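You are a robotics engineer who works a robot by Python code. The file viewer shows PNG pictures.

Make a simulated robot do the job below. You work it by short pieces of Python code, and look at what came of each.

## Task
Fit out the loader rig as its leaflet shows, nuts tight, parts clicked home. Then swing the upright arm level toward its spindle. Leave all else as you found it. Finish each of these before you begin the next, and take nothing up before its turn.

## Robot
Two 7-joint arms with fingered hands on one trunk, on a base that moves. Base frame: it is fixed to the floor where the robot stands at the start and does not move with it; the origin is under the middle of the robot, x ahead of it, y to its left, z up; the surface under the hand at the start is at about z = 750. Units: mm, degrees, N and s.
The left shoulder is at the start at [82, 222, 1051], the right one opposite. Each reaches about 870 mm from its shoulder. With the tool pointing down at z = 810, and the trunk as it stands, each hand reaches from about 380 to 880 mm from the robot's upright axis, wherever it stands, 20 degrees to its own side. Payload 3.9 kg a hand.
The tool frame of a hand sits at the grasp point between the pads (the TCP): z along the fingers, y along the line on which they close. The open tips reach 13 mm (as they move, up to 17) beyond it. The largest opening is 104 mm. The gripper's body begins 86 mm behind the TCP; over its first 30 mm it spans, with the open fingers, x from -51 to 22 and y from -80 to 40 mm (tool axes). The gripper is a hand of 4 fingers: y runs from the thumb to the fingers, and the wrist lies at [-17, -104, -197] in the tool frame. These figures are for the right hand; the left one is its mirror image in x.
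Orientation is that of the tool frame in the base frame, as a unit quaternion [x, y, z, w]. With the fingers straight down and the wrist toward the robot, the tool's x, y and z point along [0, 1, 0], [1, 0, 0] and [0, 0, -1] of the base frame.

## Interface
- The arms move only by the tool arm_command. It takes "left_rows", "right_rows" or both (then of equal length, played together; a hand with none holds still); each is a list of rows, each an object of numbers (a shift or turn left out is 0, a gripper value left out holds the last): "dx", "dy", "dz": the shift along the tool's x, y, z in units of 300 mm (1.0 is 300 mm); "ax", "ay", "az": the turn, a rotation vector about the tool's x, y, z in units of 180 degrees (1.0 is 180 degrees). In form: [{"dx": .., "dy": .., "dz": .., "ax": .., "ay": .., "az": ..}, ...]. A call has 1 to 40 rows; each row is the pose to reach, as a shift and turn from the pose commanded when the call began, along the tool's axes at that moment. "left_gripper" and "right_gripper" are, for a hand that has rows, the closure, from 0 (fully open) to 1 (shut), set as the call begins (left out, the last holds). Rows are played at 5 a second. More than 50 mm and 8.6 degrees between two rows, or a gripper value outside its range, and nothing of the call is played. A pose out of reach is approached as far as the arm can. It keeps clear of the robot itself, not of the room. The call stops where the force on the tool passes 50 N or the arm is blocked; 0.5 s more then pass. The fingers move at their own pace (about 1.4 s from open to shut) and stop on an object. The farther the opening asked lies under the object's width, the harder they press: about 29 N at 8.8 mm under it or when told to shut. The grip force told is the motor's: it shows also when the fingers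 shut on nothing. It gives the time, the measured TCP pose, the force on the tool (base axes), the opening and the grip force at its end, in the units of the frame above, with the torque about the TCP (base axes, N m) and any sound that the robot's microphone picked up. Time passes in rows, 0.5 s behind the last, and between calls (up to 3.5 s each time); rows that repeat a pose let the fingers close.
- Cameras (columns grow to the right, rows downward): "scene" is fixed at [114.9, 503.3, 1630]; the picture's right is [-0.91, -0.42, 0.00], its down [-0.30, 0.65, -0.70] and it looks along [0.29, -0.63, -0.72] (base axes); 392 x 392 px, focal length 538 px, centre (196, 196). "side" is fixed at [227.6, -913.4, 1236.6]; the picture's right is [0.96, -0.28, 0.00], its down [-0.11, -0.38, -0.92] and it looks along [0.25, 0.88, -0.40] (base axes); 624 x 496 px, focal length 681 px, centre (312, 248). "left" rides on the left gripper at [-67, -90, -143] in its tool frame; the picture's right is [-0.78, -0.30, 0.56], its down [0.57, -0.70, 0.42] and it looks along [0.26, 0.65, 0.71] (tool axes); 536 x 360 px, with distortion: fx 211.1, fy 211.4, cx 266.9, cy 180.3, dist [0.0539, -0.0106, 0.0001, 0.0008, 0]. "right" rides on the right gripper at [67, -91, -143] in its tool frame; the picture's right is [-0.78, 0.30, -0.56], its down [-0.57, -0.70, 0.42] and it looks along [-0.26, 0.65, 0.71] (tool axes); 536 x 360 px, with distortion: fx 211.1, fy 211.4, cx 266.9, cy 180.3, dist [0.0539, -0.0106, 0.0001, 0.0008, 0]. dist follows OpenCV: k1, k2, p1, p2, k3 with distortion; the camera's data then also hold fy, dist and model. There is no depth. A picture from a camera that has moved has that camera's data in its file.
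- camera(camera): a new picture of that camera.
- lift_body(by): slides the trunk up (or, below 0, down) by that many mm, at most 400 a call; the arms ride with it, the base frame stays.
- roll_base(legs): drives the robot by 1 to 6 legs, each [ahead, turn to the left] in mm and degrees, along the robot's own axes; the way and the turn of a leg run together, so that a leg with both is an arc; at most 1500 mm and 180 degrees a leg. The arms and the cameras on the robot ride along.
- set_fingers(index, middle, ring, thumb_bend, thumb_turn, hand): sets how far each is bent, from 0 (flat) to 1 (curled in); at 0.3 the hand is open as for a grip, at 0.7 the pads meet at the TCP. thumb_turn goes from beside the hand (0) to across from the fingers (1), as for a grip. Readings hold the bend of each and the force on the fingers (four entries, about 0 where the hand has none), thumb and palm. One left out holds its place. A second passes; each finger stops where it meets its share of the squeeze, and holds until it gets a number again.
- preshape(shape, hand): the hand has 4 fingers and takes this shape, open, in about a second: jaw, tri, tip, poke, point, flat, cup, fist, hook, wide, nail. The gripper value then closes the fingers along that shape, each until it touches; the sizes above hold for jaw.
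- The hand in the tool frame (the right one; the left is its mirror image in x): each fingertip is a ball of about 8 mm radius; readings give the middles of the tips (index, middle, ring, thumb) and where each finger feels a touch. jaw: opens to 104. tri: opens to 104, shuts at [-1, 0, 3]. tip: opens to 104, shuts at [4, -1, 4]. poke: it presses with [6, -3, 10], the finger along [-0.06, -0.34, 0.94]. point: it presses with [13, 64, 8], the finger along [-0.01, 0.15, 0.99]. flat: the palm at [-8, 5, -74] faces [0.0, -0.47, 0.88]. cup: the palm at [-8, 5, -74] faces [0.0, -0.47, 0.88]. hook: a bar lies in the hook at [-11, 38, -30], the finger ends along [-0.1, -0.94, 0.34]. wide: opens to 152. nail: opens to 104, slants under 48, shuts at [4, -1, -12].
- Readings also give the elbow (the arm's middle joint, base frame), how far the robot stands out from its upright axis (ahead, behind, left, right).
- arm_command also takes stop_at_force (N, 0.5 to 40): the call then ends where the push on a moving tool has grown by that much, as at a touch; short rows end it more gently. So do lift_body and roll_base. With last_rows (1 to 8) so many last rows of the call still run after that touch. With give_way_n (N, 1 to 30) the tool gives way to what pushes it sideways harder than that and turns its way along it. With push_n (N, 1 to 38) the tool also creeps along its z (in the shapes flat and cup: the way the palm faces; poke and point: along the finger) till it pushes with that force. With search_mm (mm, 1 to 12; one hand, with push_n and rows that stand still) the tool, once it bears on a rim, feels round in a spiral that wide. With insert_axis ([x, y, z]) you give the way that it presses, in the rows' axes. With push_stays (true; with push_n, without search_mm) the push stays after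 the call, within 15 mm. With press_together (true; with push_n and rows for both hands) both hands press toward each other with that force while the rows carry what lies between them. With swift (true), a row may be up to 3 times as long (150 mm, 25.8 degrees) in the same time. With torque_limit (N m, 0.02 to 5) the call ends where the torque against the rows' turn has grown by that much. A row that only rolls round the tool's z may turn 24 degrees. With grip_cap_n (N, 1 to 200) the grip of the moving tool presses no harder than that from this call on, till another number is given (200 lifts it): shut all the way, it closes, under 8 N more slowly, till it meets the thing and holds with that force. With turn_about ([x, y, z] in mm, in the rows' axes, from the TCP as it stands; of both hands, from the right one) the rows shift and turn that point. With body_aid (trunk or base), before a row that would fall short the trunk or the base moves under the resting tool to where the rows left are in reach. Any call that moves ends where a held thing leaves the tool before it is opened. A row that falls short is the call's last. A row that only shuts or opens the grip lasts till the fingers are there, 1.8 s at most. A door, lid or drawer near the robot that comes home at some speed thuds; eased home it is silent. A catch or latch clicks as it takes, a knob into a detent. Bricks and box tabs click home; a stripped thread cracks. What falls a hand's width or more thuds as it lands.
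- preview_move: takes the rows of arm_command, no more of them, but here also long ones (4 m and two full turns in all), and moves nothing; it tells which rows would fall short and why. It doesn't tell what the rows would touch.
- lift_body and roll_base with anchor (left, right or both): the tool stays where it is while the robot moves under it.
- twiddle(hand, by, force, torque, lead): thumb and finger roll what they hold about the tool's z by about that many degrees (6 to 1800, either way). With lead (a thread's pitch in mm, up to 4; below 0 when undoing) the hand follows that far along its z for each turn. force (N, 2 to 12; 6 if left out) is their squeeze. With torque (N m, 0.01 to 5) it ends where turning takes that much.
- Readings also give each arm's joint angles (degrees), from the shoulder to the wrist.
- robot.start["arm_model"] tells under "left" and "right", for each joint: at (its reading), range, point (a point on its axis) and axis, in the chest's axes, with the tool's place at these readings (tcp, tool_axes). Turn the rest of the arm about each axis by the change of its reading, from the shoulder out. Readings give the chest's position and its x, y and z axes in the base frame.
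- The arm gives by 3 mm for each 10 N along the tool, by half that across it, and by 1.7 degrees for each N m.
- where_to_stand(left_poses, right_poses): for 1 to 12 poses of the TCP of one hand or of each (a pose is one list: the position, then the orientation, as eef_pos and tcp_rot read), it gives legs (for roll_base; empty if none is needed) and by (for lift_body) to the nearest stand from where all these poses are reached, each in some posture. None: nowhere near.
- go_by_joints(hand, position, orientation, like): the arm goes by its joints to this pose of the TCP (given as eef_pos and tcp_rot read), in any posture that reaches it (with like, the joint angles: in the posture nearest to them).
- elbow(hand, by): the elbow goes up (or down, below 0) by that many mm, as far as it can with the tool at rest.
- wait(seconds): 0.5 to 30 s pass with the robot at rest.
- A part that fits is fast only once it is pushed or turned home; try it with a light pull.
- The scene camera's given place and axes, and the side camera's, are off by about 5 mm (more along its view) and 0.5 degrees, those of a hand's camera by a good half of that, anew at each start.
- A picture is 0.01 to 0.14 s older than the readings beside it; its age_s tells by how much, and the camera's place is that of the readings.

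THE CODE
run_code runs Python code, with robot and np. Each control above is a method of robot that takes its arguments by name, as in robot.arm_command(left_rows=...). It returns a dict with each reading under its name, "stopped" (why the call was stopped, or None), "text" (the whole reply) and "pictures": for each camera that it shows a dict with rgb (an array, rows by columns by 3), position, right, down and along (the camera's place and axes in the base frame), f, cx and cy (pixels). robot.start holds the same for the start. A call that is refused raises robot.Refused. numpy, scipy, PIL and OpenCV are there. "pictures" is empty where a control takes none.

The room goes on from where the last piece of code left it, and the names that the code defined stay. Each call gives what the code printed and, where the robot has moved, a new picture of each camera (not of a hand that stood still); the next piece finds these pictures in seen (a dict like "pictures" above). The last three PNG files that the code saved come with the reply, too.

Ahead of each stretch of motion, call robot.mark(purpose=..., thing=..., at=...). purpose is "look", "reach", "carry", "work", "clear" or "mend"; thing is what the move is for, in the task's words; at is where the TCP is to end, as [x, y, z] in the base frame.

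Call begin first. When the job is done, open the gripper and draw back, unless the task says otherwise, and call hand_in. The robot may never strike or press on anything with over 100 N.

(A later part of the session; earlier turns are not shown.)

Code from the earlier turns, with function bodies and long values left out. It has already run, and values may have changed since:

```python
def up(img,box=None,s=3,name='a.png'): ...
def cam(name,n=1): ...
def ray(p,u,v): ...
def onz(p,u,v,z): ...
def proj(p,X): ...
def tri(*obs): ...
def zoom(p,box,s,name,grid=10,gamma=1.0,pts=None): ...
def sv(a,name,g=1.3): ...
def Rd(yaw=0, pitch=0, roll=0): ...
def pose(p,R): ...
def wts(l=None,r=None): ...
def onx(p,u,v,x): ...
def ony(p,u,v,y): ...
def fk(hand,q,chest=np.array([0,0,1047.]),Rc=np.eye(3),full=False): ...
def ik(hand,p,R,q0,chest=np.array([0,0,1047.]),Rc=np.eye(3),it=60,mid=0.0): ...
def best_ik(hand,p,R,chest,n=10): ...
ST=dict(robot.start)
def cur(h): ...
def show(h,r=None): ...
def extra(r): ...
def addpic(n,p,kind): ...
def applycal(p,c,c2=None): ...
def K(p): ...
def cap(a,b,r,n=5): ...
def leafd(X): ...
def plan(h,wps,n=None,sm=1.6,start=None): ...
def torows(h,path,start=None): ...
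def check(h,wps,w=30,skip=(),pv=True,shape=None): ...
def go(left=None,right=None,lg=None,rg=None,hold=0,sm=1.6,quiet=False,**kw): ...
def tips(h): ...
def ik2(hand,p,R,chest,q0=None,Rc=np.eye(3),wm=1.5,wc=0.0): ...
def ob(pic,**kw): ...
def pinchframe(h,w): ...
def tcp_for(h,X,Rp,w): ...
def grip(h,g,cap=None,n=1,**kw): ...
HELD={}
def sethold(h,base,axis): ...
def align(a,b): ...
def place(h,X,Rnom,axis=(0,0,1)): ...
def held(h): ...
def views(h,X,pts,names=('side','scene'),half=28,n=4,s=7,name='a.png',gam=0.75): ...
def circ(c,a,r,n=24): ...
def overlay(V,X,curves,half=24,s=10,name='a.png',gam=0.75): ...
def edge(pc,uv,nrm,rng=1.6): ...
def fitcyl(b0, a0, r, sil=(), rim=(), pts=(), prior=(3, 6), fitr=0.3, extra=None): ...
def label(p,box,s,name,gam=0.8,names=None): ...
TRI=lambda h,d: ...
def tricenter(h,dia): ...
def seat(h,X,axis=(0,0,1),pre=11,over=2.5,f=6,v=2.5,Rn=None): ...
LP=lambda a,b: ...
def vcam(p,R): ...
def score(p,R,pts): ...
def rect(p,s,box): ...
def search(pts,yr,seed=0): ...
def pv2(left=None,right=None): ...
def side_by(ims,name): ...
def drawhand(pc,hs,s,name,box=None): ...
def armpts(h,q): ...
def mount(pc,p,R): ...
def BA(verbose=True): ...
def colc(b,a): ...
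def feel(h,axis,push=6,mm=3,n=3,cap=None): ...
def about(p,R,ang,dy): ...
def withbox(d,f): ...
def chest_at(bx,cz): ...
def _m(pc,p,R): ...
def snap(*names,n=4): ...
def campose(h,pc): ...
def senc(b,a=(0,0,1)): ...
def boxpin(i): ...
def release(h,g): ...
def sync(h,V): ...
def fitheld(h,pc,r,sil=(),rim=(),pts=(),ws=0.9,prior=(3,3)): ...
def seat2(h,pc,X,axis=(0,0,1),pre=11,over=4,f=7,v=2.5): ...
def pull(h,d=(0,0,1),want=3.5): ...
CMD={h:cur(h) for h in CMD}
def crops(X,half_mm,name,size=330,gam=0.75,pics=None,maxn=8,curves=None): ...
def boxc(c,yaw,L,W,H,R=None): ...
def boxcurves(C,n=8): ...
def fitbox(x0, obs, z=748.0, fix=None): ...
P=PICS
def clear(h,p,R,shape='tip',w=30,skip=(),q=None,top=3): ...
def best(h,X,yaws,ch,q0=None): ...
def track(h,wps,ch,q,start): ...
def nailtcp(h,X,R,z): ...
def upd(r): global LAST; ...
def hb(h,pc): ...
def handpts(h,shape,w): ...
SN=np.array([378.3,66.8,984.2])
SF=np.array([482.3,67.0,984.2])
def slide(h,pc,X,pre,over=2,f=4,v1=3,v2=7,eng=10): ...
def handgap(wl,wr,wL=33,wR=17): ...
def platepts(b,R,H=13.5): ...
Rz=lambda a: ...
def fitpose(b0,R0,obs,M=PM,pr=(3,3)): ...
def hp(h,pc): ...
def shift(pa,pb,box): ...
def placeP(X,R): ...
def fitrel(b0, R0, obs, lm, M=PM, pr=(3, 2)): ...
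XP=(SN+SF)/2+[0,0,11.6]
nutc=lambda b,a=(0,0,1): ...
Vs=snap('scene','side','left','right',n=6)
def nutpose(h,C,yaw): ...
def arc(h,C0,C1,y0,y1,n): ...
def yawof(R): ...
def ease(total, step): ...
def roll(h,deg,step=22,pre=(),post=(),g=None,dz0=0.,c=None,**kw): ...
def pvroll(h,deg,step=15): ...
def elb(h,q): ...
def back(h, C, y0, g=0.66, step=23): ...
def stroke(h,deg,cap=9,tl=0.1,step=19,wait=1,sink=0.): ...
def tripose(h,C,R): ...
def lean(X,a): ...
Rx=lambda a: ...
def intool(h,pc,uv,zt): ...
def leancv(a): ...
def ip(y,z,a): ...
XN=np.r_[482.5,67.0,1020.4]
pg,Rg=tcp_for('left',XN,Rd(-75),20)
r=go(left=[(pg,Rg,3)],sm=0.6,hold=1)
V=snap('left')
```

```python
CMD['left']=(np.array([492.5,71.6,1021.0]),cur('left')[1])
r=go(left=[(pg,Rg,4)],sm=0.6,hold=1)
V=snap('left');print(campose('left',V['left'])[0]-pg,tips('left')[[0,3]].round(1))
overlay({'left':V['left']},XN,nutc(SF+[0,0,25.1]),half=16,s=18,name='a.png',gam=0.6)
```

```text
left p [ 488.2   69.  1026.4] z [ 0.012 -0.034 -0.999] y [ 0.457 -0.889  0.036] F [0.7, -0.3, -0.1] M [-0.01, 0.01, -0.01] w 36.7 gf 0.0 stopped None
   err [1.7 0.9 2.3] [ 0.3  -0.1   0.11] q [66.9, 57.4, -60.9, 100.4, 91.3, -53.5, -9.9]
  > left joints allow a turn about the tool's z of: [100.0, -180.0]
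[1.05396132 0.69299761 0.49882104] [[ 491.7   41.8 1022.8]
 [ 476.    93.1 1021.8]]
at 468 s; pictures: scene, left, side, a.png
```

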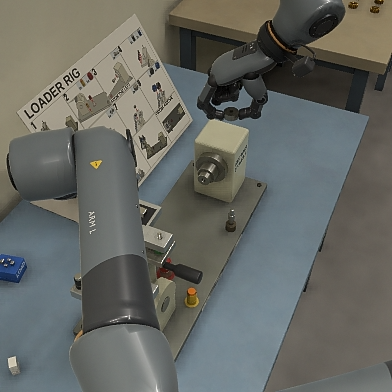

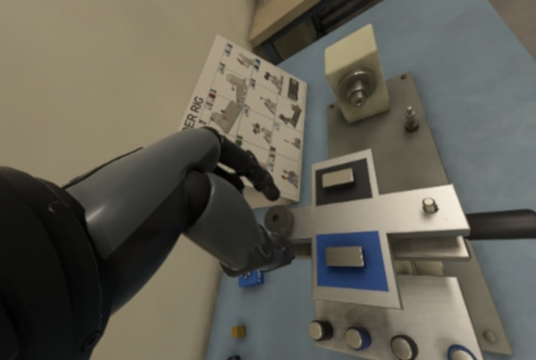

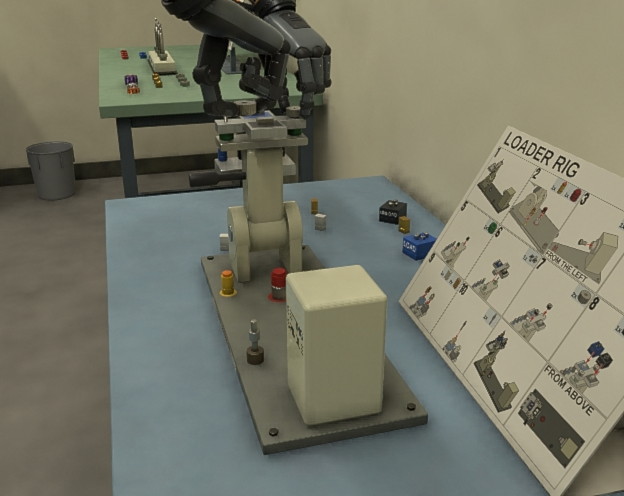

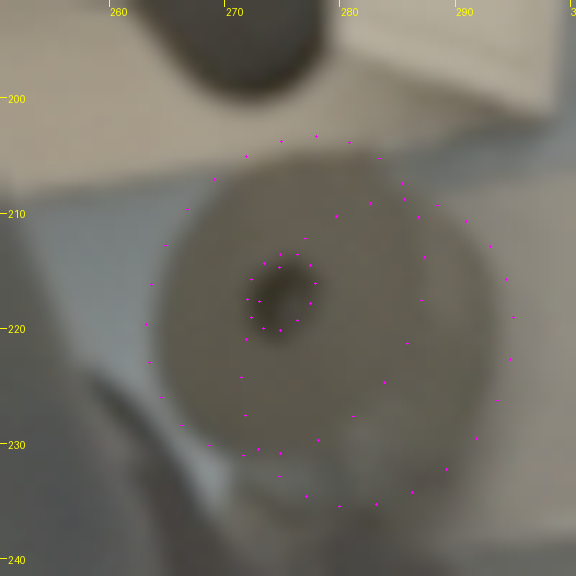

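```python
print(intool('left',V['left'],(275.2,217.6),2.9).round(1))
CMD['left']=(np.array([487.8,68.8,1025.5]),CMD['left'][1])
r=go(left=[(pg,Rg,4)],sm=0.3,hold=4,lg=1.0,grip_cap_n=9);print(ST['left_fingertips'],tips('left')[[0,3]].round(1),ST['left_touch'],ST['left_finger forces'],ST.get('left_mean force'))
V=snap('left','right','side')
side_by([zoom(V['left'],(236,180,306,250),8,None,5,0.6),zoom(V['side'],(272,88,316,132),12.7,None,5,0.6),zoom(V['right'],(130,0,200,70),8,None,5,0.6)],'a.png')
```

```text
[-5.1 -1.1  2.9]
left p [ 485.5   66.3 1024.6] z [ 0.012 -0.034 -0.999] y [ 0.457 -0.889  0.036] F [-0.8, -0.4, 0.8] M [-0.01, -0.01, 0.0] w 20.8 gf 9.9 stopped None
   err [-1.  -1.8  0.5] [ 0.3  -0.1   0.11] q [66.7, 57.4, -61.0, 100.8, 90.9, -53.2, -9.5]
  > left joints allow a turn about the tool's z of: [100.0, -180.0]
[[-8.2, 14.8, 4.1], [10.6, -2.8, -51.0], [29.6, -7.8, -58.9], [1.3, -19.6, 2.6]] [[ 485.    49.3 1021.1]
 [ 477.7   84.2 1021.3]] [[-6.7, 9.6, 3.1], None, None, [-0.6, -13.1, 2.3]] [8.1, 0.0, 0.1, 0.0, 7.4, 0.0] [-0.27, -0.39, 0.02]
at 470 s; pictures: scene, left, side, a.png
```

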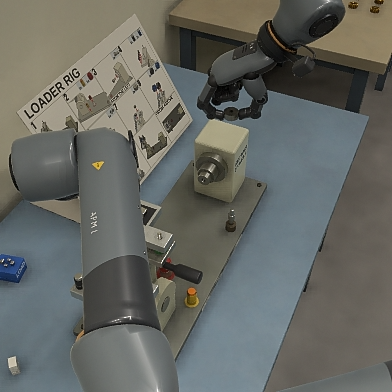

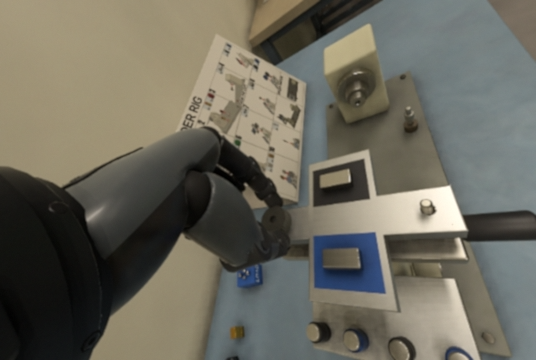

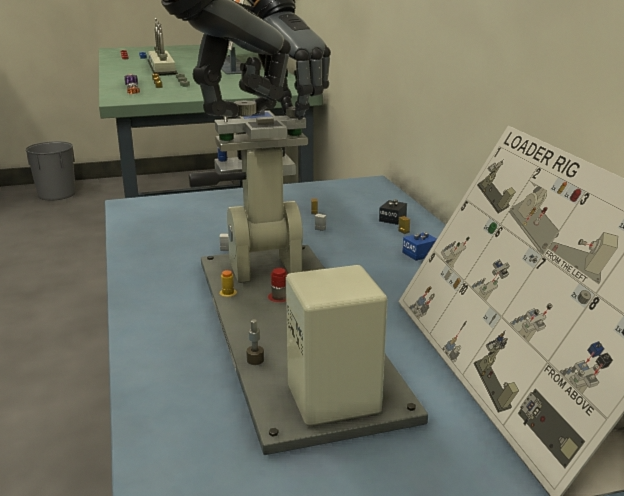

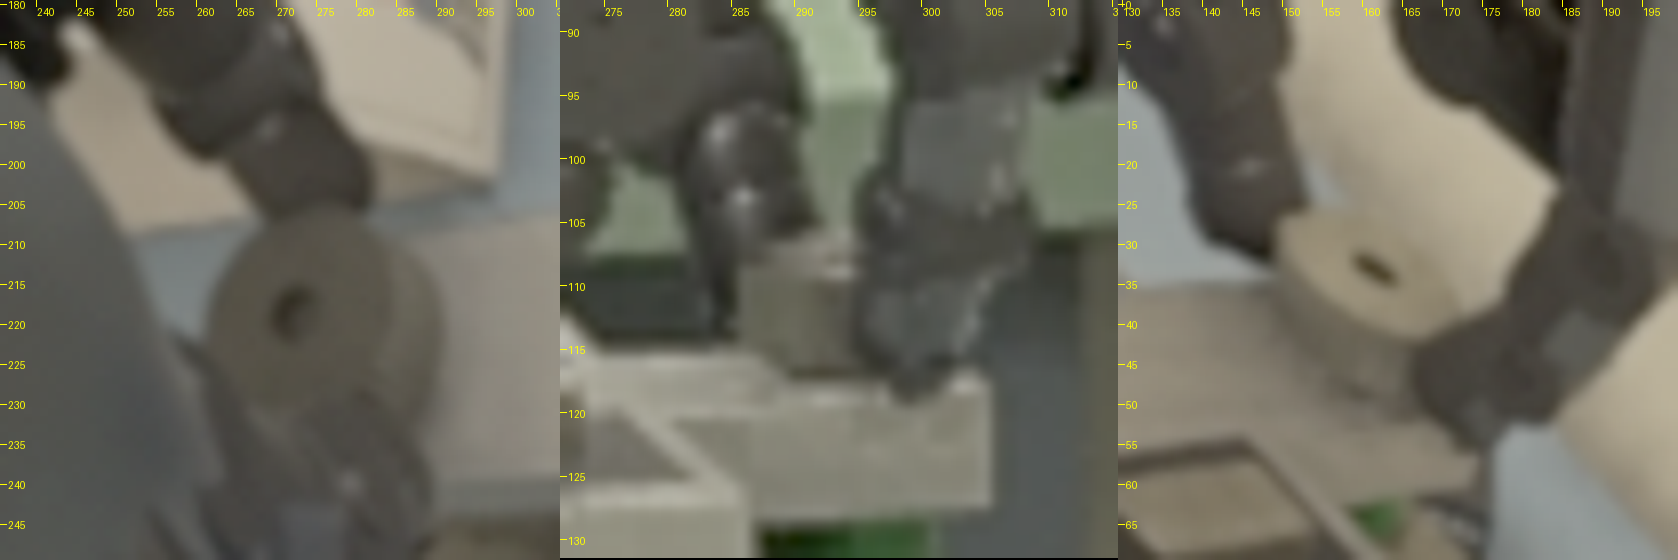

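```python
robot.mark(purpose='work',thing='nut',at=[486,67,1024])
def twist(h,deg,cap,tl,step=4,wait=2,f=6,ctool=None):
    p0,R0=CMD[h];t=np.array([x for x in ST[h+'_touch'] if x is not None]);c=t.mean(0) if ctool is None else ctool
    ax=R0.inv().apply([0,0,-1.]);rows=[dict(az=0.0)]*wait;y0=yawof(cur(h)[1])
    for a in ease(deg,step):
        v=ax*a/180;rows.append(dict(ax=float(v[0]),ay=float(v[1]),az=float(v[2])))
    r=upd(robot.arm_command(**{h+'_rows':rows,h+'_gripper':1.0,'turn_about':[float(x) for x in c]},grip_cap_n=cap,torque_limit=tl,stop_at_force=f))
    p,R=cur(h);R1=Rz(-deg)*R0;CMD[h]=(p,R) if r['stopped'] else (p0+R0.apply(c)-R1.apply(c),R1)
    print('turned %.1f'%(y0-yawof(R)),'C',(p+R.apply(c)).round(1),'F',ST[h+'_force'],'M',ST[h+'_moment'],'w',ST[h+'_gripper_width'],'gf',ST[h+'_grip_force'],ST[h+'_fingertips'][0],ST[h+'_fingertips'][3],ST[h+'_touch'],ST[h+'_finger forces'],r['stopped'] or '',r.get('heard',''));return r
Vb=V
r=twist('left',24,14,0.2)
V=snap('left','right','side')
side_by([zoom(V['left'],(236,180,306,250),8,None,5,0.6),zoom(V['side'],(272,88,316,132),12.7,None,5,0.6),zoom(V['right'],(130,0,200,70),8,None,5,0.6)],'a.png')
print(shift(P['S3'],V['side'],(212,120,284,152)))
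```

```text
turned 24.2 C [ 479.4   67.  1022.4] F [-4.6, 1.0, 0.5] M [-0.01, -0.02, 0.1] w 18.0 gf 13.6 [-8.3, 12.9, 4.4] [-1.6, -18.9, 2.6] [[-6.3, 8.9, 4.1], None, None, [-1.3, -14.0, 2.7]] [11.4, 0.0, 0.0, 0.0, 13.9, 0.1]  
(array([-0.11,  0.09], dtype=float32), 0.983)
at 472 s; pictures: scene, left, side, a.png
```

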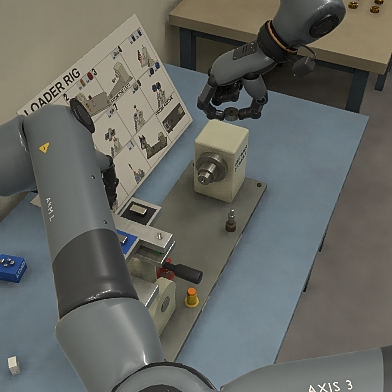

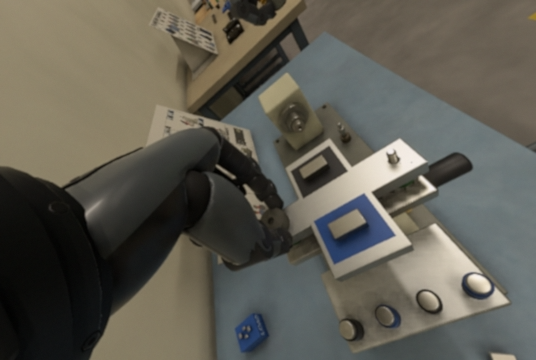

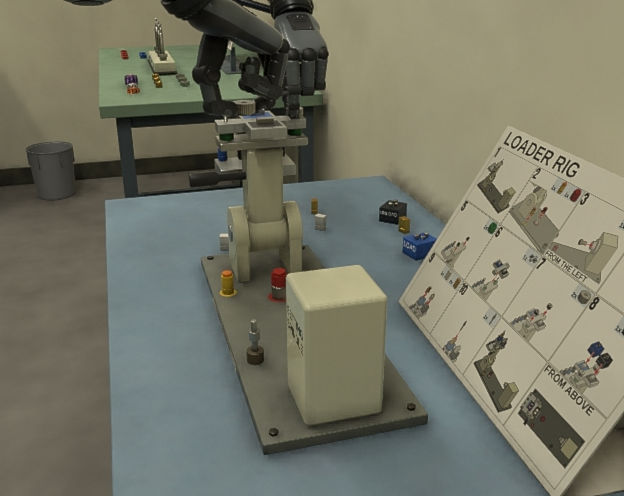

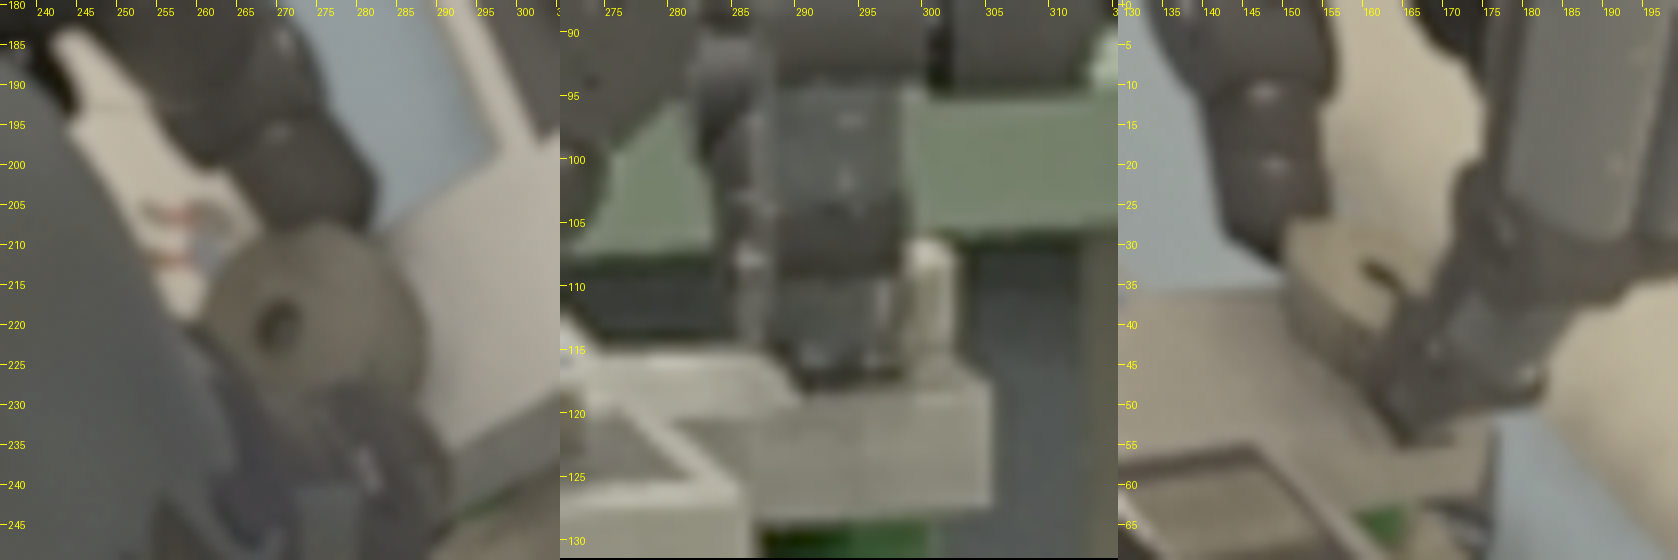

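```python
XN=np.r_[483.3,67.3,1020.3]
pg,Rg=tcp_for('left',XN,Rd(-76),20)
r=go(left=[(CMD['left'][0],CMD['left'][1]),(pg,Rg,4)],lg=0.66,sm=0.8,hold=2)
V=snap('left');print(campose('left',V['left'])[0]-pg,tips('left')[[0,3]].round(1))
overlay({'left':V['left']},XN,nutc(SF+[0,0,25.1]),half=16,s=18,name='a.png',gam=0.6)
```

```text
left p [ 486.1   66.6 1024.5] z [ 0.009 -0.047 -0.999] y [ 0.433 -0.9    0.046] F [-0.2, -0.3, 0.7] M [-0.01, 0.02, -0.01] w 35.3 gf 0.1 stopped None
   err [-1.2 -1.7  0.5] [-0.44  0.05 -0.42] q [65.5, 56.5, -59.0, 99.5, 92.2, -54.5, -12.2]
  > left joints allow a turn about the tool's z of: [90.0, -180.0]
[-1.61429287 -0.83160162 -0.55741922] [[ 488.8   40.4 1022.2]
 [ 473.9   90.  1019.9]]
at 474 s; pictures: scene, left, side, a.png
```

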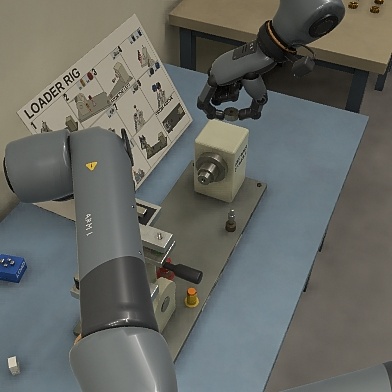

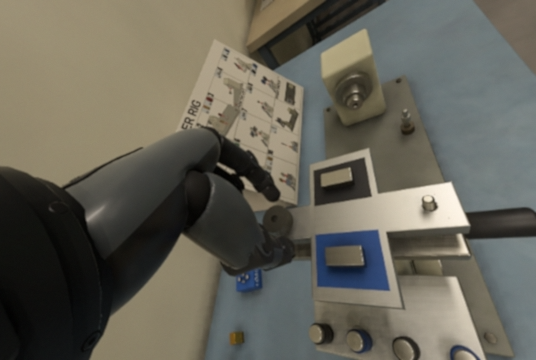

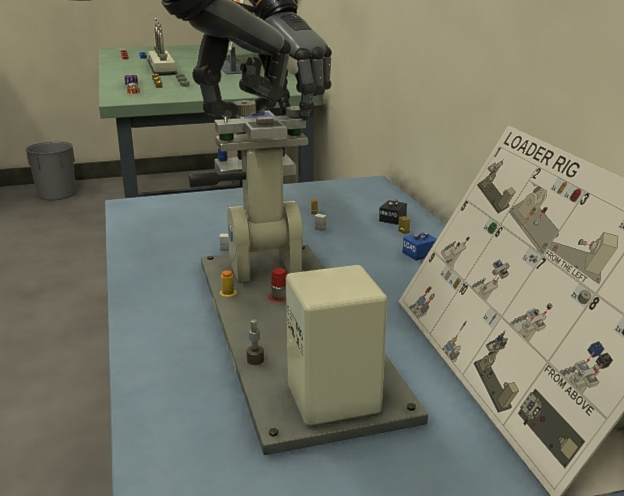

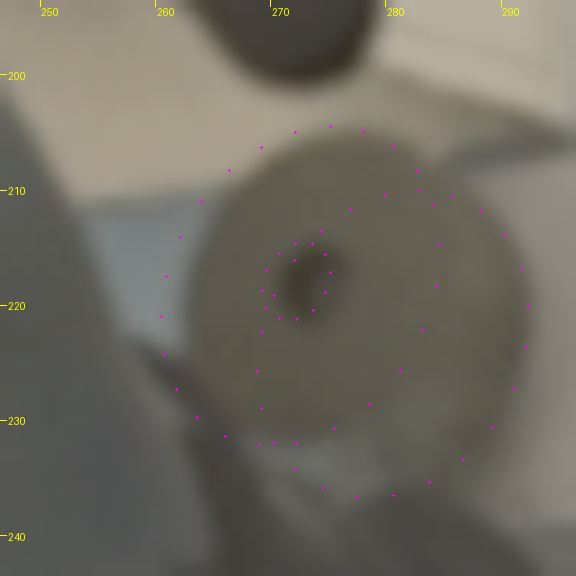

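```python
r=grip('left',1.0,22,n=4);print(ST['left_touch'],ST.get('left_mean force'))
if np.linalg.norm(ST['left_force'])<3.5 and ST['left_touch'] and ST['left_touch'][0] and ST['left_touch'][3]:
    r=twist('left',20,22,0.22,step=3.5,wait=1,f=7)
V=snap('left','right','side')
side_by([zoom(V['left'],(236,180,306,250),8,None,5,0.6),zoom(V['side'],(272,88,316,132),12.7,None,5,0.6),zoom(V['right'],(130,0,200,70),8,None,5,0.6)],'a.png')
print(shift(P['S3'],V['side'],(212,120,284,152)))
```

```text
left p [ 485.6   66.5 1024. ] z [ 0.006 -0.046 -0.999] y [ 0.437 -0.899  0.044] F [-1.6, -0.3, 0.4] M [-0.01, 0.0, 0.09] w 19.0 gf 22.2 stopped None
   tips [[-8.1, 15.4, 3.7], [11.4, -3.6, -53.2], [30.1, -5.9, -61.2], [1.2, -18.2, 1.6]] ff [18.6, 0.0, 0.0, 0.0, 18.9, 0.1]
  > left joints allow a turn about the tool's z of: [90.0, -180.0]
[[-6.7, 10.2, 3.6], None, None, [-0.1, -13.2, 2.7]] [-0.56, -0.07, 0.09]
turned 19.6 C [ 483.7   66.7 1021.1] F [0.7, -0.5, -0.2] M [-0.02, -0.05, 0.18] w 19.2 gf 22.1 [-8.1, 15.4, 3.7] [-0.5, -18.8, 1.7] [[-8.3, 10.1, 2.3], None, None, [-1.5, -12.9, 2.9]] [20.4, 0.0, 0.1, 0.0, 19.1, 0.0]  
(array([-0.13,  0.02], dtype=float32), 0.986)
at 478 s; pictures: scene, left, side, a.png
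```

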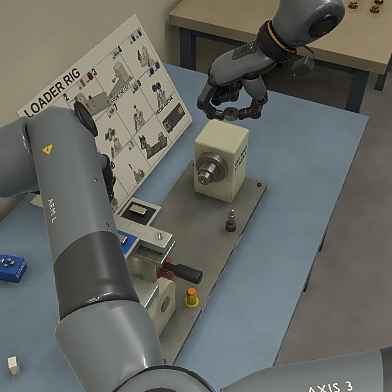

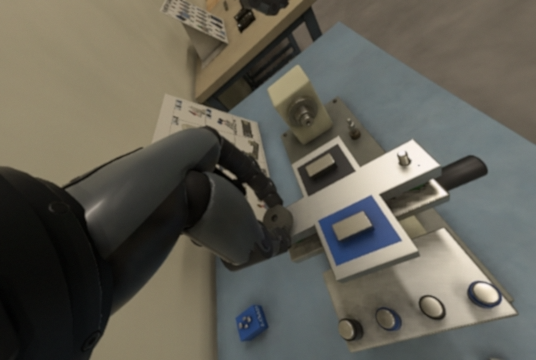

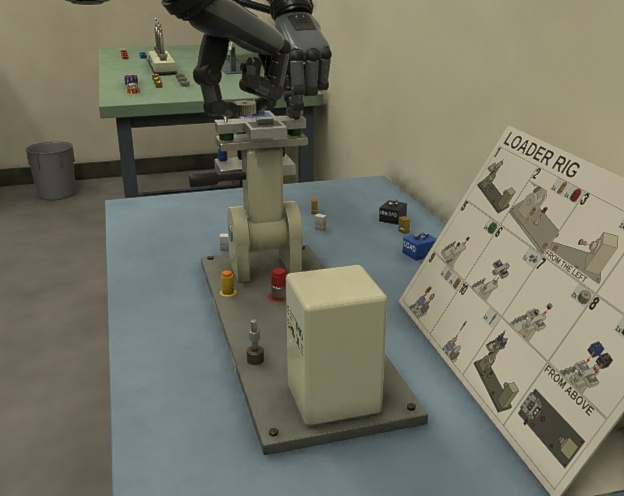

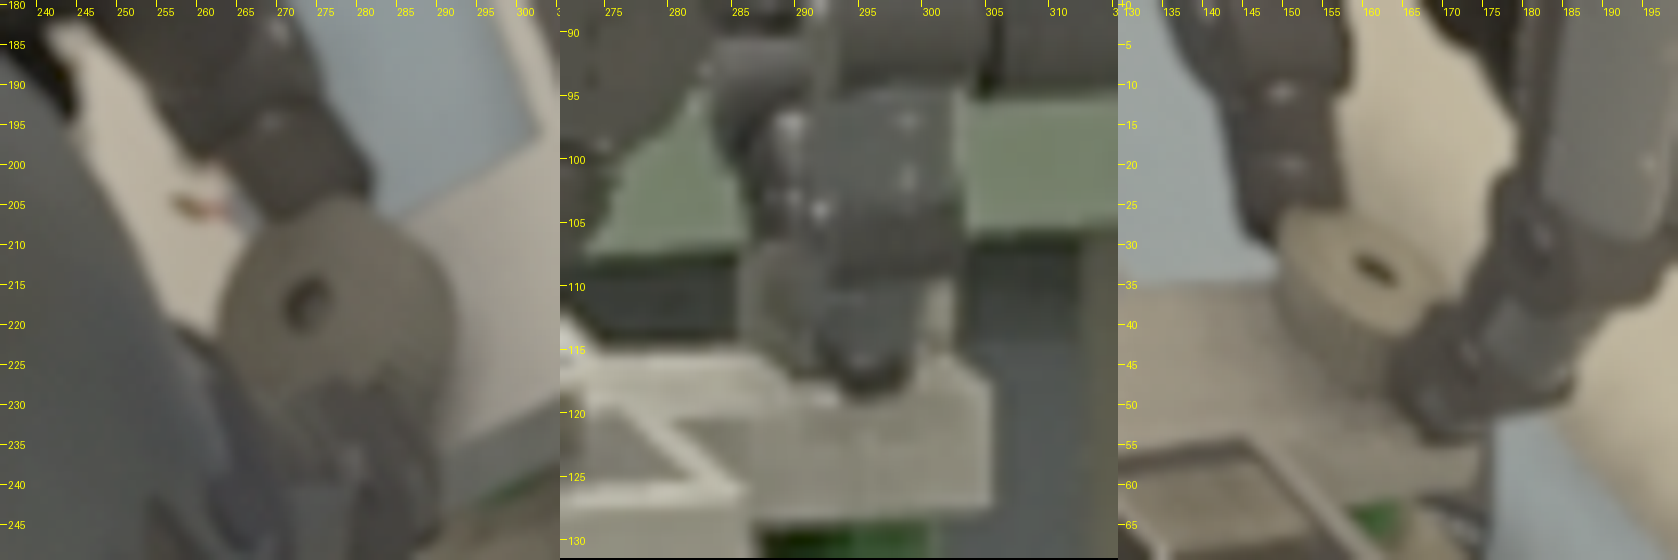

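```python
r=twist('left',14,24,0.12,step=3.5,wait=1,f=6)
V=snap('left','right','side')
side_by([zoom(V['left'],(236,180,306,250),8,None,5,0.6),zoom(V['side'],(272,88,316,132),12.7,None,5,0.6),zoom(V['right'],(130,0,200,70),8,None,5,0.6)],'a.png')
print(shift(P['S3'],V['side'],(212,120,284,152)))
```

```text
turned 14.3 C [ 478.9   68.2 1021.9] F [-4.2, 2.2, 0.2] M [0.0, 0.04, 0.03] w 18.3 gf 24.0 [-8.7, 13.8, 2.2] [0.7, -18.3, 2.2] [[-6.6, 9.9, 3.3], None, None, [0.8, -11.6, 3.5]] [19.4, 0.0, 0.0, 0.0, 20.4, 0.0] stopped in row 6 (left hand): the force on the tool changed by as much as was asked; the commanded pose now lies on the row's line, as far along as the tool got 
(array([-0.17,  0.03], dtype=float32), 0.986)
at 481 s; pictures: scene, left, side, a.png
```

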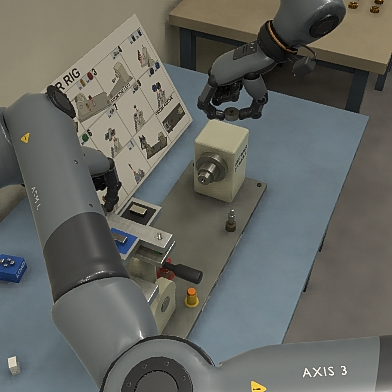

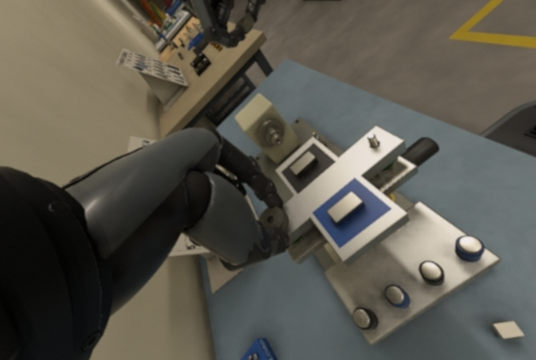

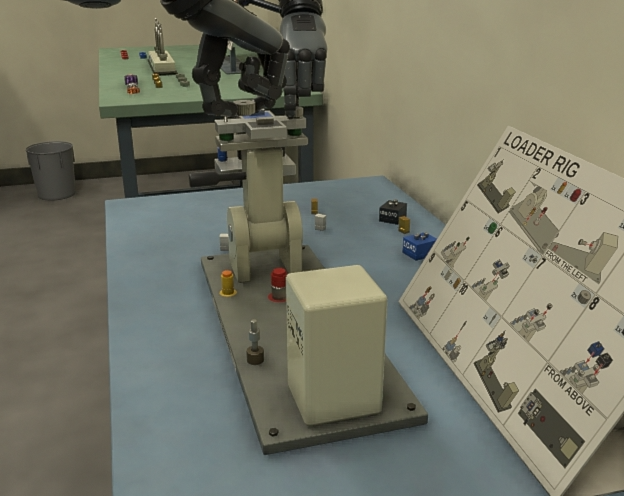

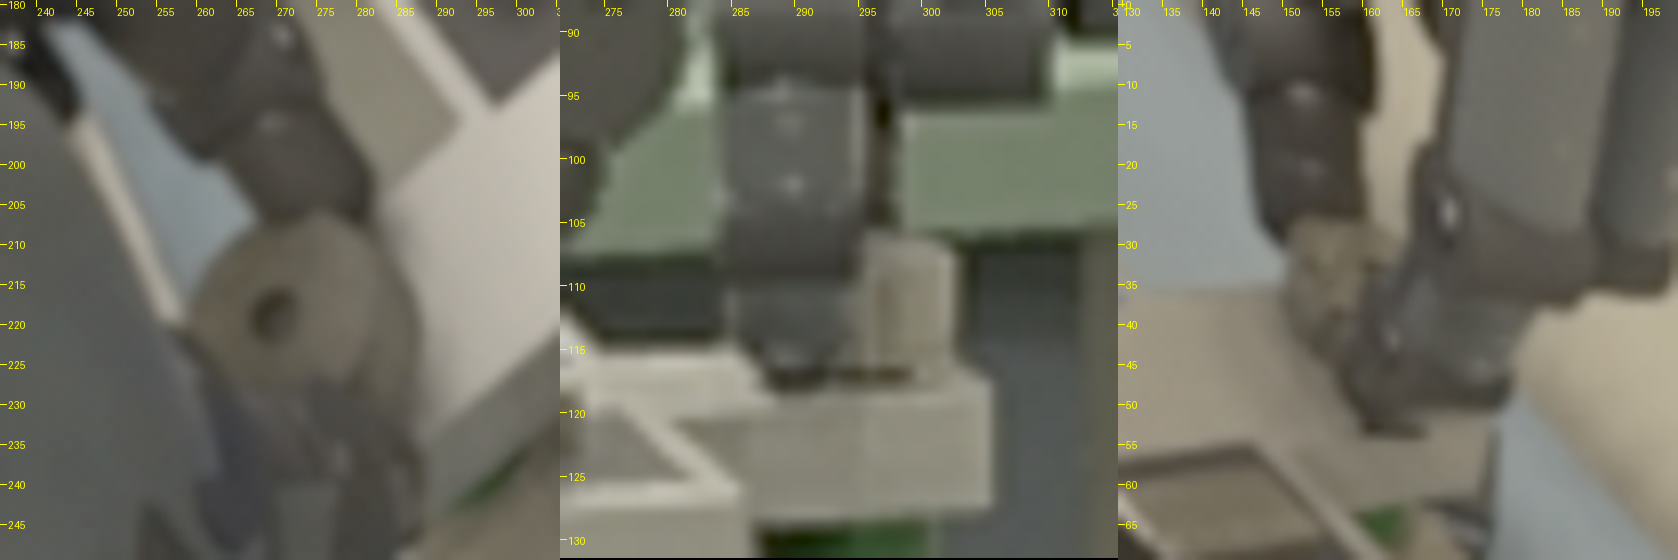

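```python
robot.mark(purpose='clear',thing='nut',at=[460,230,1060])
p0,R0=CMD['left'];CMD['left']=(p0+[3.5,-1,-0.5],R0)
r=go(left=[(CMD['left'][0],R0),(CMD['left'][0]+[0,0,22],R0,10),((460,230,1060),Rd(-75))],lg=0.64,sm=1.2)
ch=np.array(ST['chest position'])
q=np.array([59.1,35.5,-46.4,104.5,-131.4,80.2,-142.2])
for yw in list(range(50,-131,-20)):
    p,R=nutpose('right',np.r_[SN[:2],1021.],yw);q,e,m=ik2('right',p,R,ch,q);print('R',yw,q.round(),round(e,1),round(m),elb('right',q)[3].round())
q=np.array([65,44,-66,108,40,-97,96.])
for yw in list(range(30,-151,-20)):
    p,R=nutpose('left',np.r_[SN[:2],1021.],yw);q,e,m=ik2('left',p,R,ch,q);print('L',yw,q.round(),round(e,1),round(m),elb('left',q)[3].round())
V=snap('left','right','side','scene')
pN,RN=place('right',SN+[0,0,44],Rd(40))
wr=[((372,0,1066),RN,35),(pN+[0,-4,14],RN,30),(pN,RN,8)]
pv2(right=wr);print(ST['right_joint angles'],ST['right_elbow'])
overlay({'left':V['left'],'side':V['side'],'right':V['right']},XP+[0,0,10],leancv(0),half=56,s=5,name='a.png')
```

```text
left p [ 458.6  229.2 1059.9] z [ 0.001  0.004 -1.   ] y [ 0.262 -0.965 -0.004] F [0.3, 0.3, 0.3] M [0.02, 0.01, 0.01] w 36.5 gf 0.1 stopped None
   err [-1.4 -0.8 -0.1] [ 0.24 -0.08  0.17] q [58.4, 73.4, -46.4, 97.3, 113.2, -69.8, -42.4]
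  > left joints allow a turn about the tool's z of: [140.0, -220.0]
R 50 [  62.   40.  -51.  100. -115.   67. -165.] 0.0 7 [ 212. -341. 1161.]
R 30 [  69.   41.  -57.  104. -124.   73. -136.] 0.0 36 [ 223. -334. 1191.]
R 10 [  77.   39.  -64.  104. -128.   82. -110.] 0.0 33 [ 237. -310. 1223.]
R -10 [  87.   34.  -72.   99. -125.   91.  -88.] 0.0 24 [ 247. -274. 1257.]
R -30 [  95.   28.  -80.   91. -116.   97.  -69.] 0.0 18 [ 250. -232. 1289.]
R -50 [ 102.   22.  -88.   81. -104.  101.  -53.] 0.0 14 [ 246. -192. 1311.]
R -70 [106.  16. -94.  70. -91. 104. -40.] 0.0 11 [ 239. -158. 1320.]
R -90 [ 108.   11. -100.   58.  -78.  107.  -29.] 0.0 8 [ 233. -133. 1317.]
R -110 [ 107.    7. -105.   48.  -66.  110.  -17.] 0.0 5 [ 230. -117. 1304.]
R -130 [ 105.    5. -107.   39.  -55.  113.   -3.] 0.0 2 [ 231. -112. 1288.]
L 30 [  67.   50.  -70.  129.   46. -107.  115.] 0.0 8 [ 200.  375. 1197.]
L 10 [ 67.  59. -72. 133.  43. -91.  99.] 0.0 11 [ 179.  408. 1215.]
L -10 [ 65.  66. -71. 135.  44. -75.  79.] 0.0 9 [ 155.  433. 1224.]
L -30 [ 64.  71. -69. 134.  53. -60.  56.] 0.0 10 [ 137.  449. 1233.]
L -50 [ 64.  72. -66. 130.  69. -51.  28.] 0.0 14 [ 132.  453. 1238.]
L -70 [ 63.  70. -60. 123.  90. -52.  -5.] 0.0 21 [ 140.  446. 1230.]
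L -90 [ 62.  64. -55. 114. 105. -63. -32.] 0.0 30 [ 157.  430. 1214.]
L -110 [ 64.  57. -53. 105. 113. -75. -53.] 0.0 39 [ 180.  404. 1204.]
L -130 [ 68.  50. -55.  96. 118. -88. -71.] 0.0 27 [ 202.  375. 1205.]
L -150 [ 73.  45. -59.  89. 121. -98. -88.] 0.0 17 [ 221.  344. 1216.]
right hand would fall short: row 5, 6, 7, 8, 9, 10, 11 (row 5: joint 1, 2 at its end (1 is at the shoulder); short by 19.0 mm and 3.0 degrees; another posture of the arm reaches the last pose; with body_aid the robot looks for a place from which the rows are in reach)
[-35.0, 137.6, 34.1, 115.9, -79.5, 31.7, -142.1] [41.3, -417.9, 1417.0]
at 483 s; pictures: scene, left, side, a.png
```

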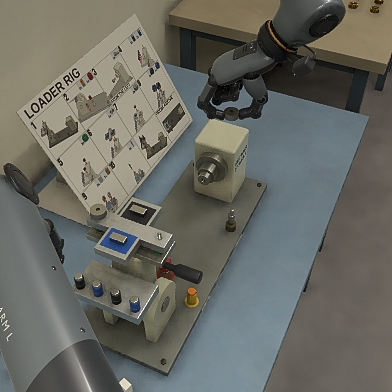

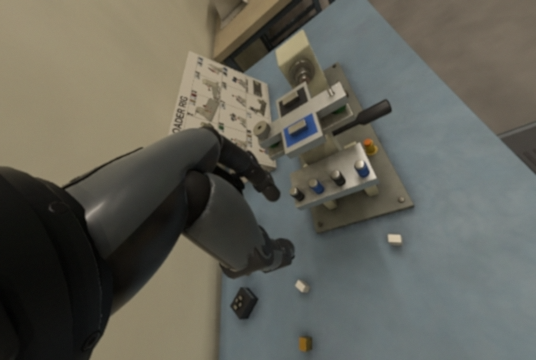

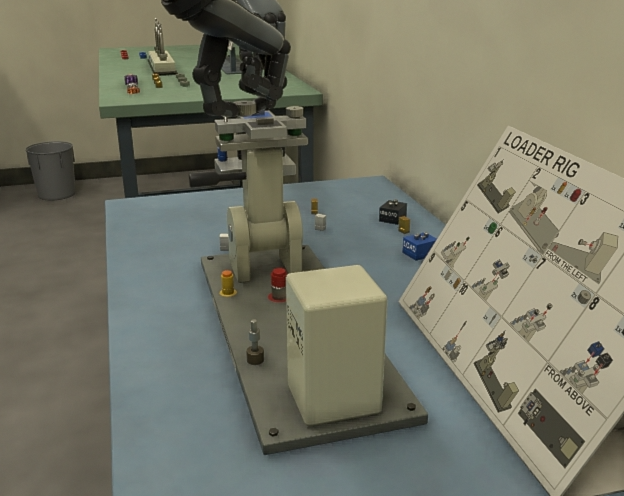

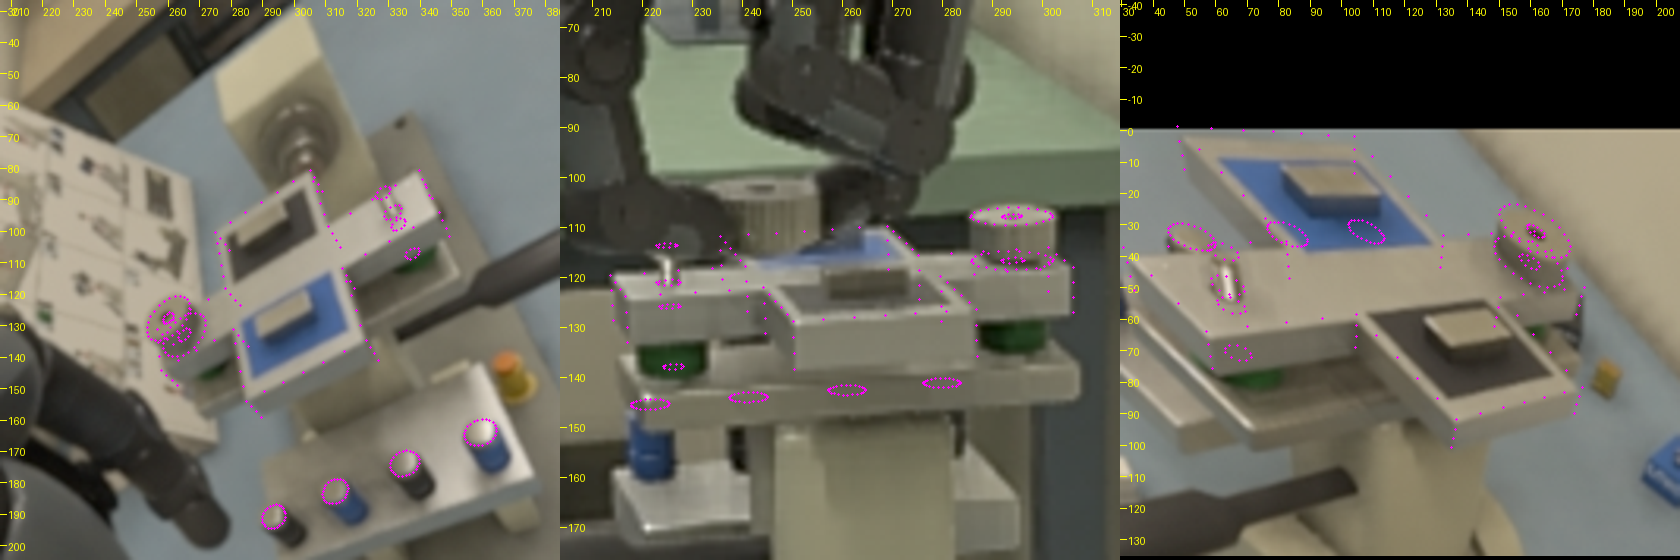

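```python
import inspect
V=snap('side','scene','left','right')
side_by([V['side'],V['scene']],'a.png') if False else None
from PIL import Image
Image.fromarray(V['side']['rgb'].astype('uint8')).resize((1248,992)).save('a.png')
Image.fromarray(V['left']['rgb'].astype('uint8')).resize((1072,720)).save('b.png')
Image.fromarray(V['right']['rgb'].astype('uint8')).resize((1072,720)).save('c.png')
print(HELD['right']);show('right');show('left')
print(ST['right_joint angles'],ST['right_elbow'] if 'right_elbow' in ST else [k for k in ST])
```

```text
{'b': array([ 4.37213502, -1.77603424, -3.55937055]), 'a': array([ 0.00183328, -0.00432541, -0.99998896])}
right p [ 367.9 -169.9 1066. ] z [ 0.002 -0.001 -1.   ] y [0.965 0.261 0.001] F [-0.4, 0.4, -0.5] M [-0.04, -0.01, 0.0] w 19.0 gf 6.9 stopped None
left p [ 458.6  229.2 1059.9] z [ 0.001  0.004 -1.   ] y [ 0.262 -0.965 -0.004] F [0.3, 0.3, 0.3] M [0.02, 0.01, 0.01] w 36.5 gf 0.1 stopped None
[-35.0, 137.6, 34.1, 115.9, -79.5, 31.7, -142.1] [41.3, -417.9, 1417.0]
at 483 s; pictures: a.png, b.png, c.png
```

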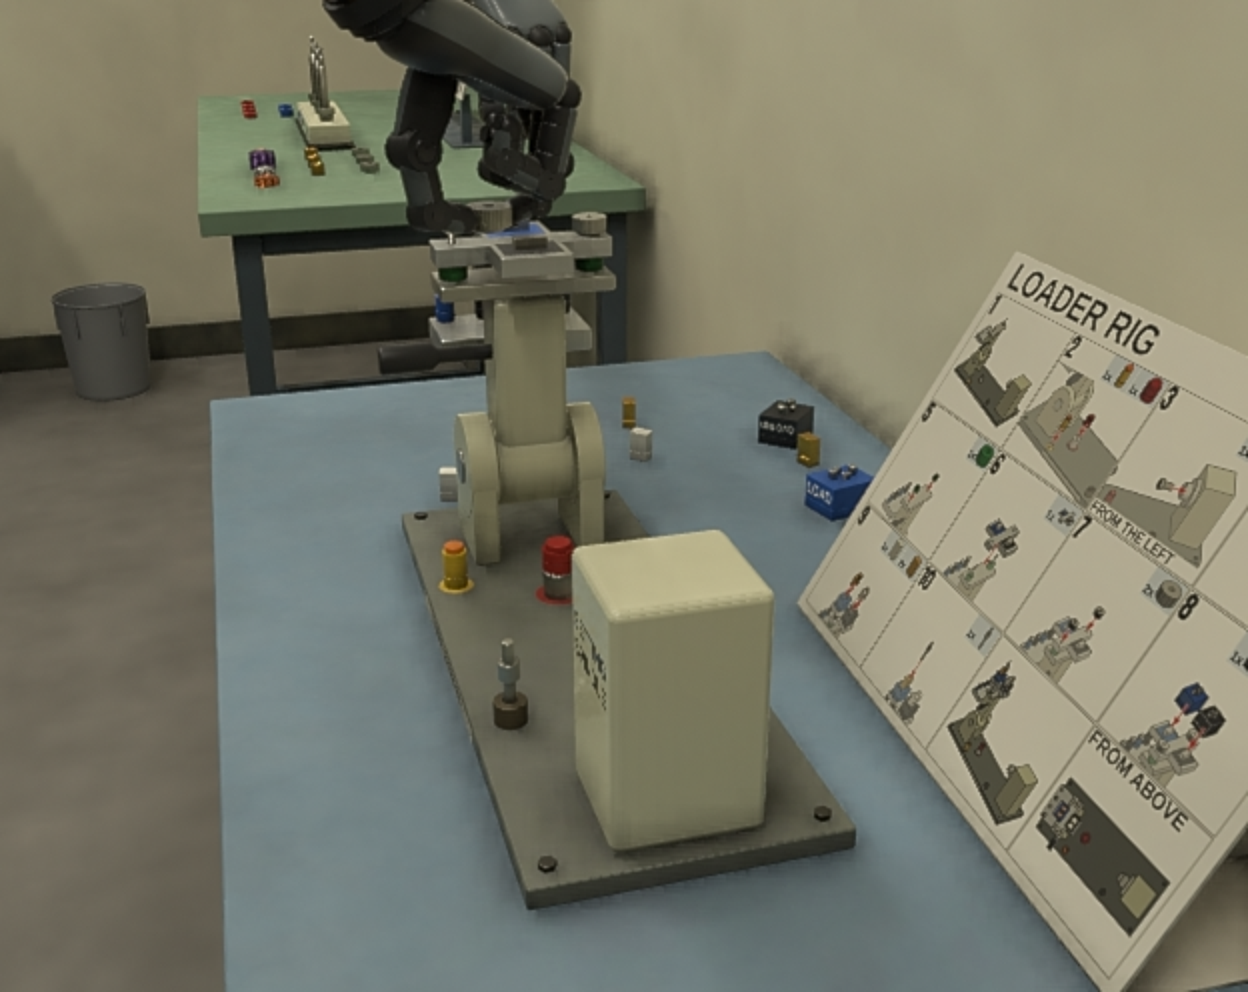

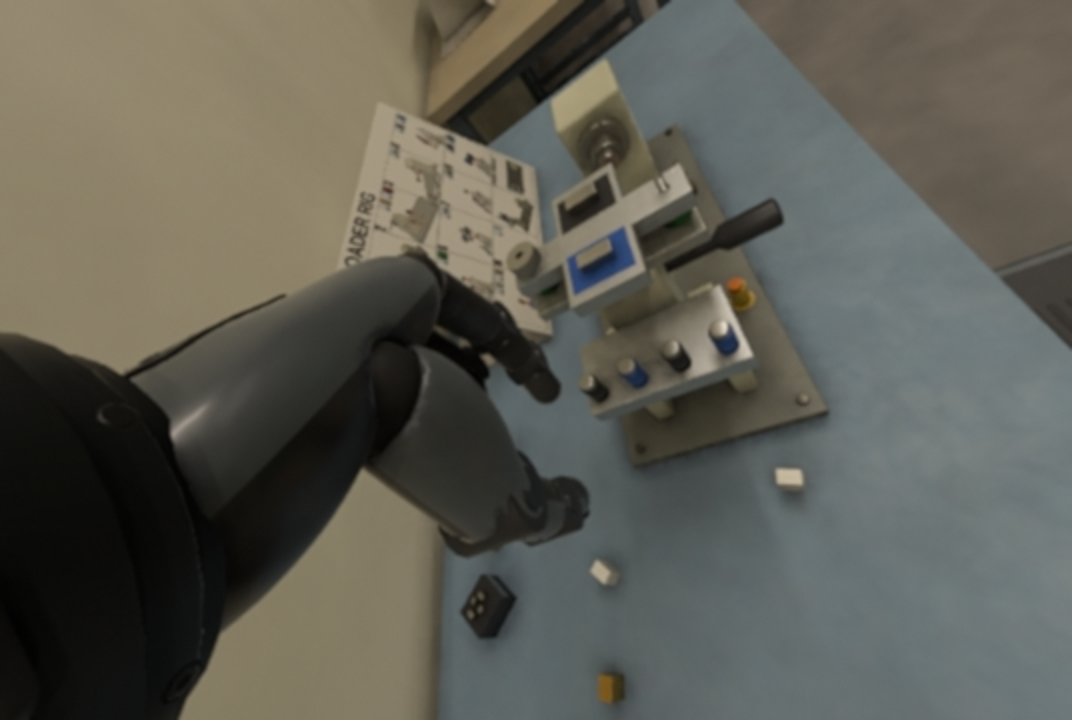

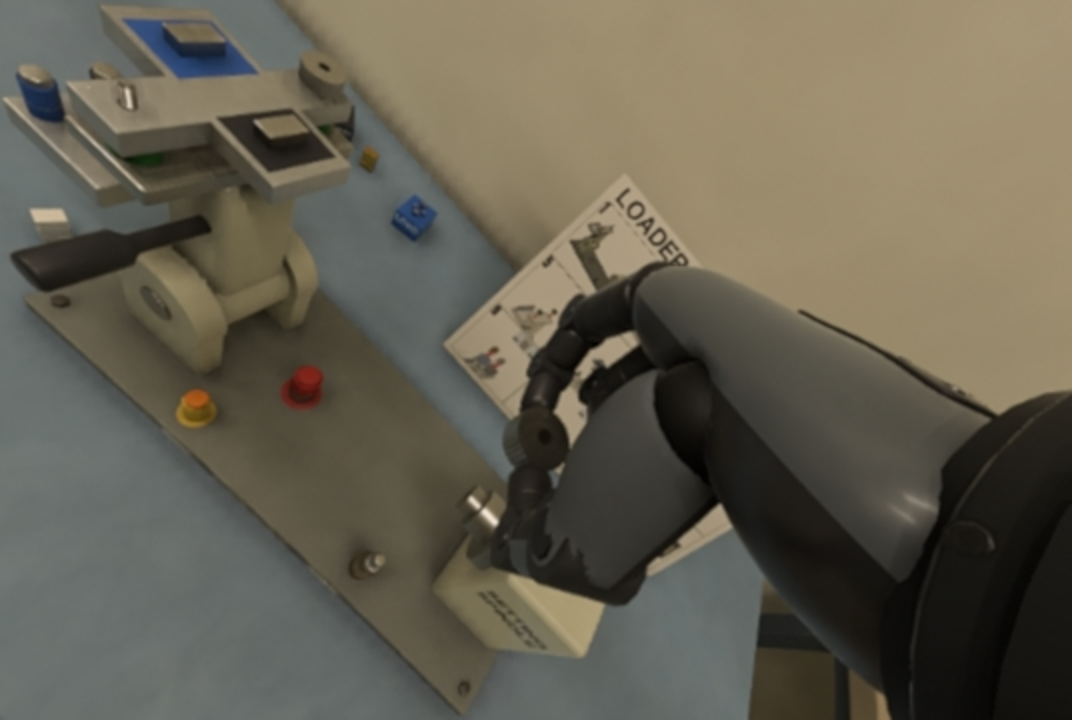

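```python
robot.mark(purpose='carry',thing='nut',at=[378,67,1040])
r=upd(robot.elbow(hand='right',by=-230));extra(r);show('right');print(ST['right_joint angles'],ST['right_elbow'],ST['chest position'])
CMD['right']=cur('right')
pN,RN=place('right',SN+[0,0,44],Rd(40))
wr=[((372,0,1066),RN,35),(pN+[0,-4,14],RN,30),(pN,RN,8)]
print(pN);check('right',wr,w=20,pv=False);pv2(right=wr)
```

```text
> right hand out of reach, approached as far as the arm can: row 1
right p [ 368.2 -169.8 1066.1] z [ 0.006 -0.002 -1.   ] y [0.965 0.261 0.005] F [1.6, 0.4, 0.0] M [0.04, -0.02, 0.03] w 19.0 gf 6.9 stopped None
[-64.5, 128.7, 67.4, 114.3, -91.8, 44.2, -140.7] [46.8, -453.1, 1358.3] [-129.6, -1.1, 1228.2]
[ 382.45485191   64.58745478 1024.62497131]
right 11 rows; q end [ -66.  147.   68.  112.  -86.   21. -149.] err 93.2 min margin 0 [(10.0, 'studN', 10, [0, -18, -13]), (18.2, 'bar', 10, [8, 18, -12]), (21.0, 'wing', 10, [8, 18, -12]), (49.6, 'keyK', 6, [8, 18, -12])]
right hand would fall short: row 5, 6, 7, 8, 9, 10, 11 (row 5: joint 1, 2 at its end (1 is at the shoulder); short by 19.0 mm and 3.0 degrees; another posture of the arm reaches the last pose; with body_aid the robot looks for a place from which the rows are in reach)
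at 484 s; pictures: scene, side
```

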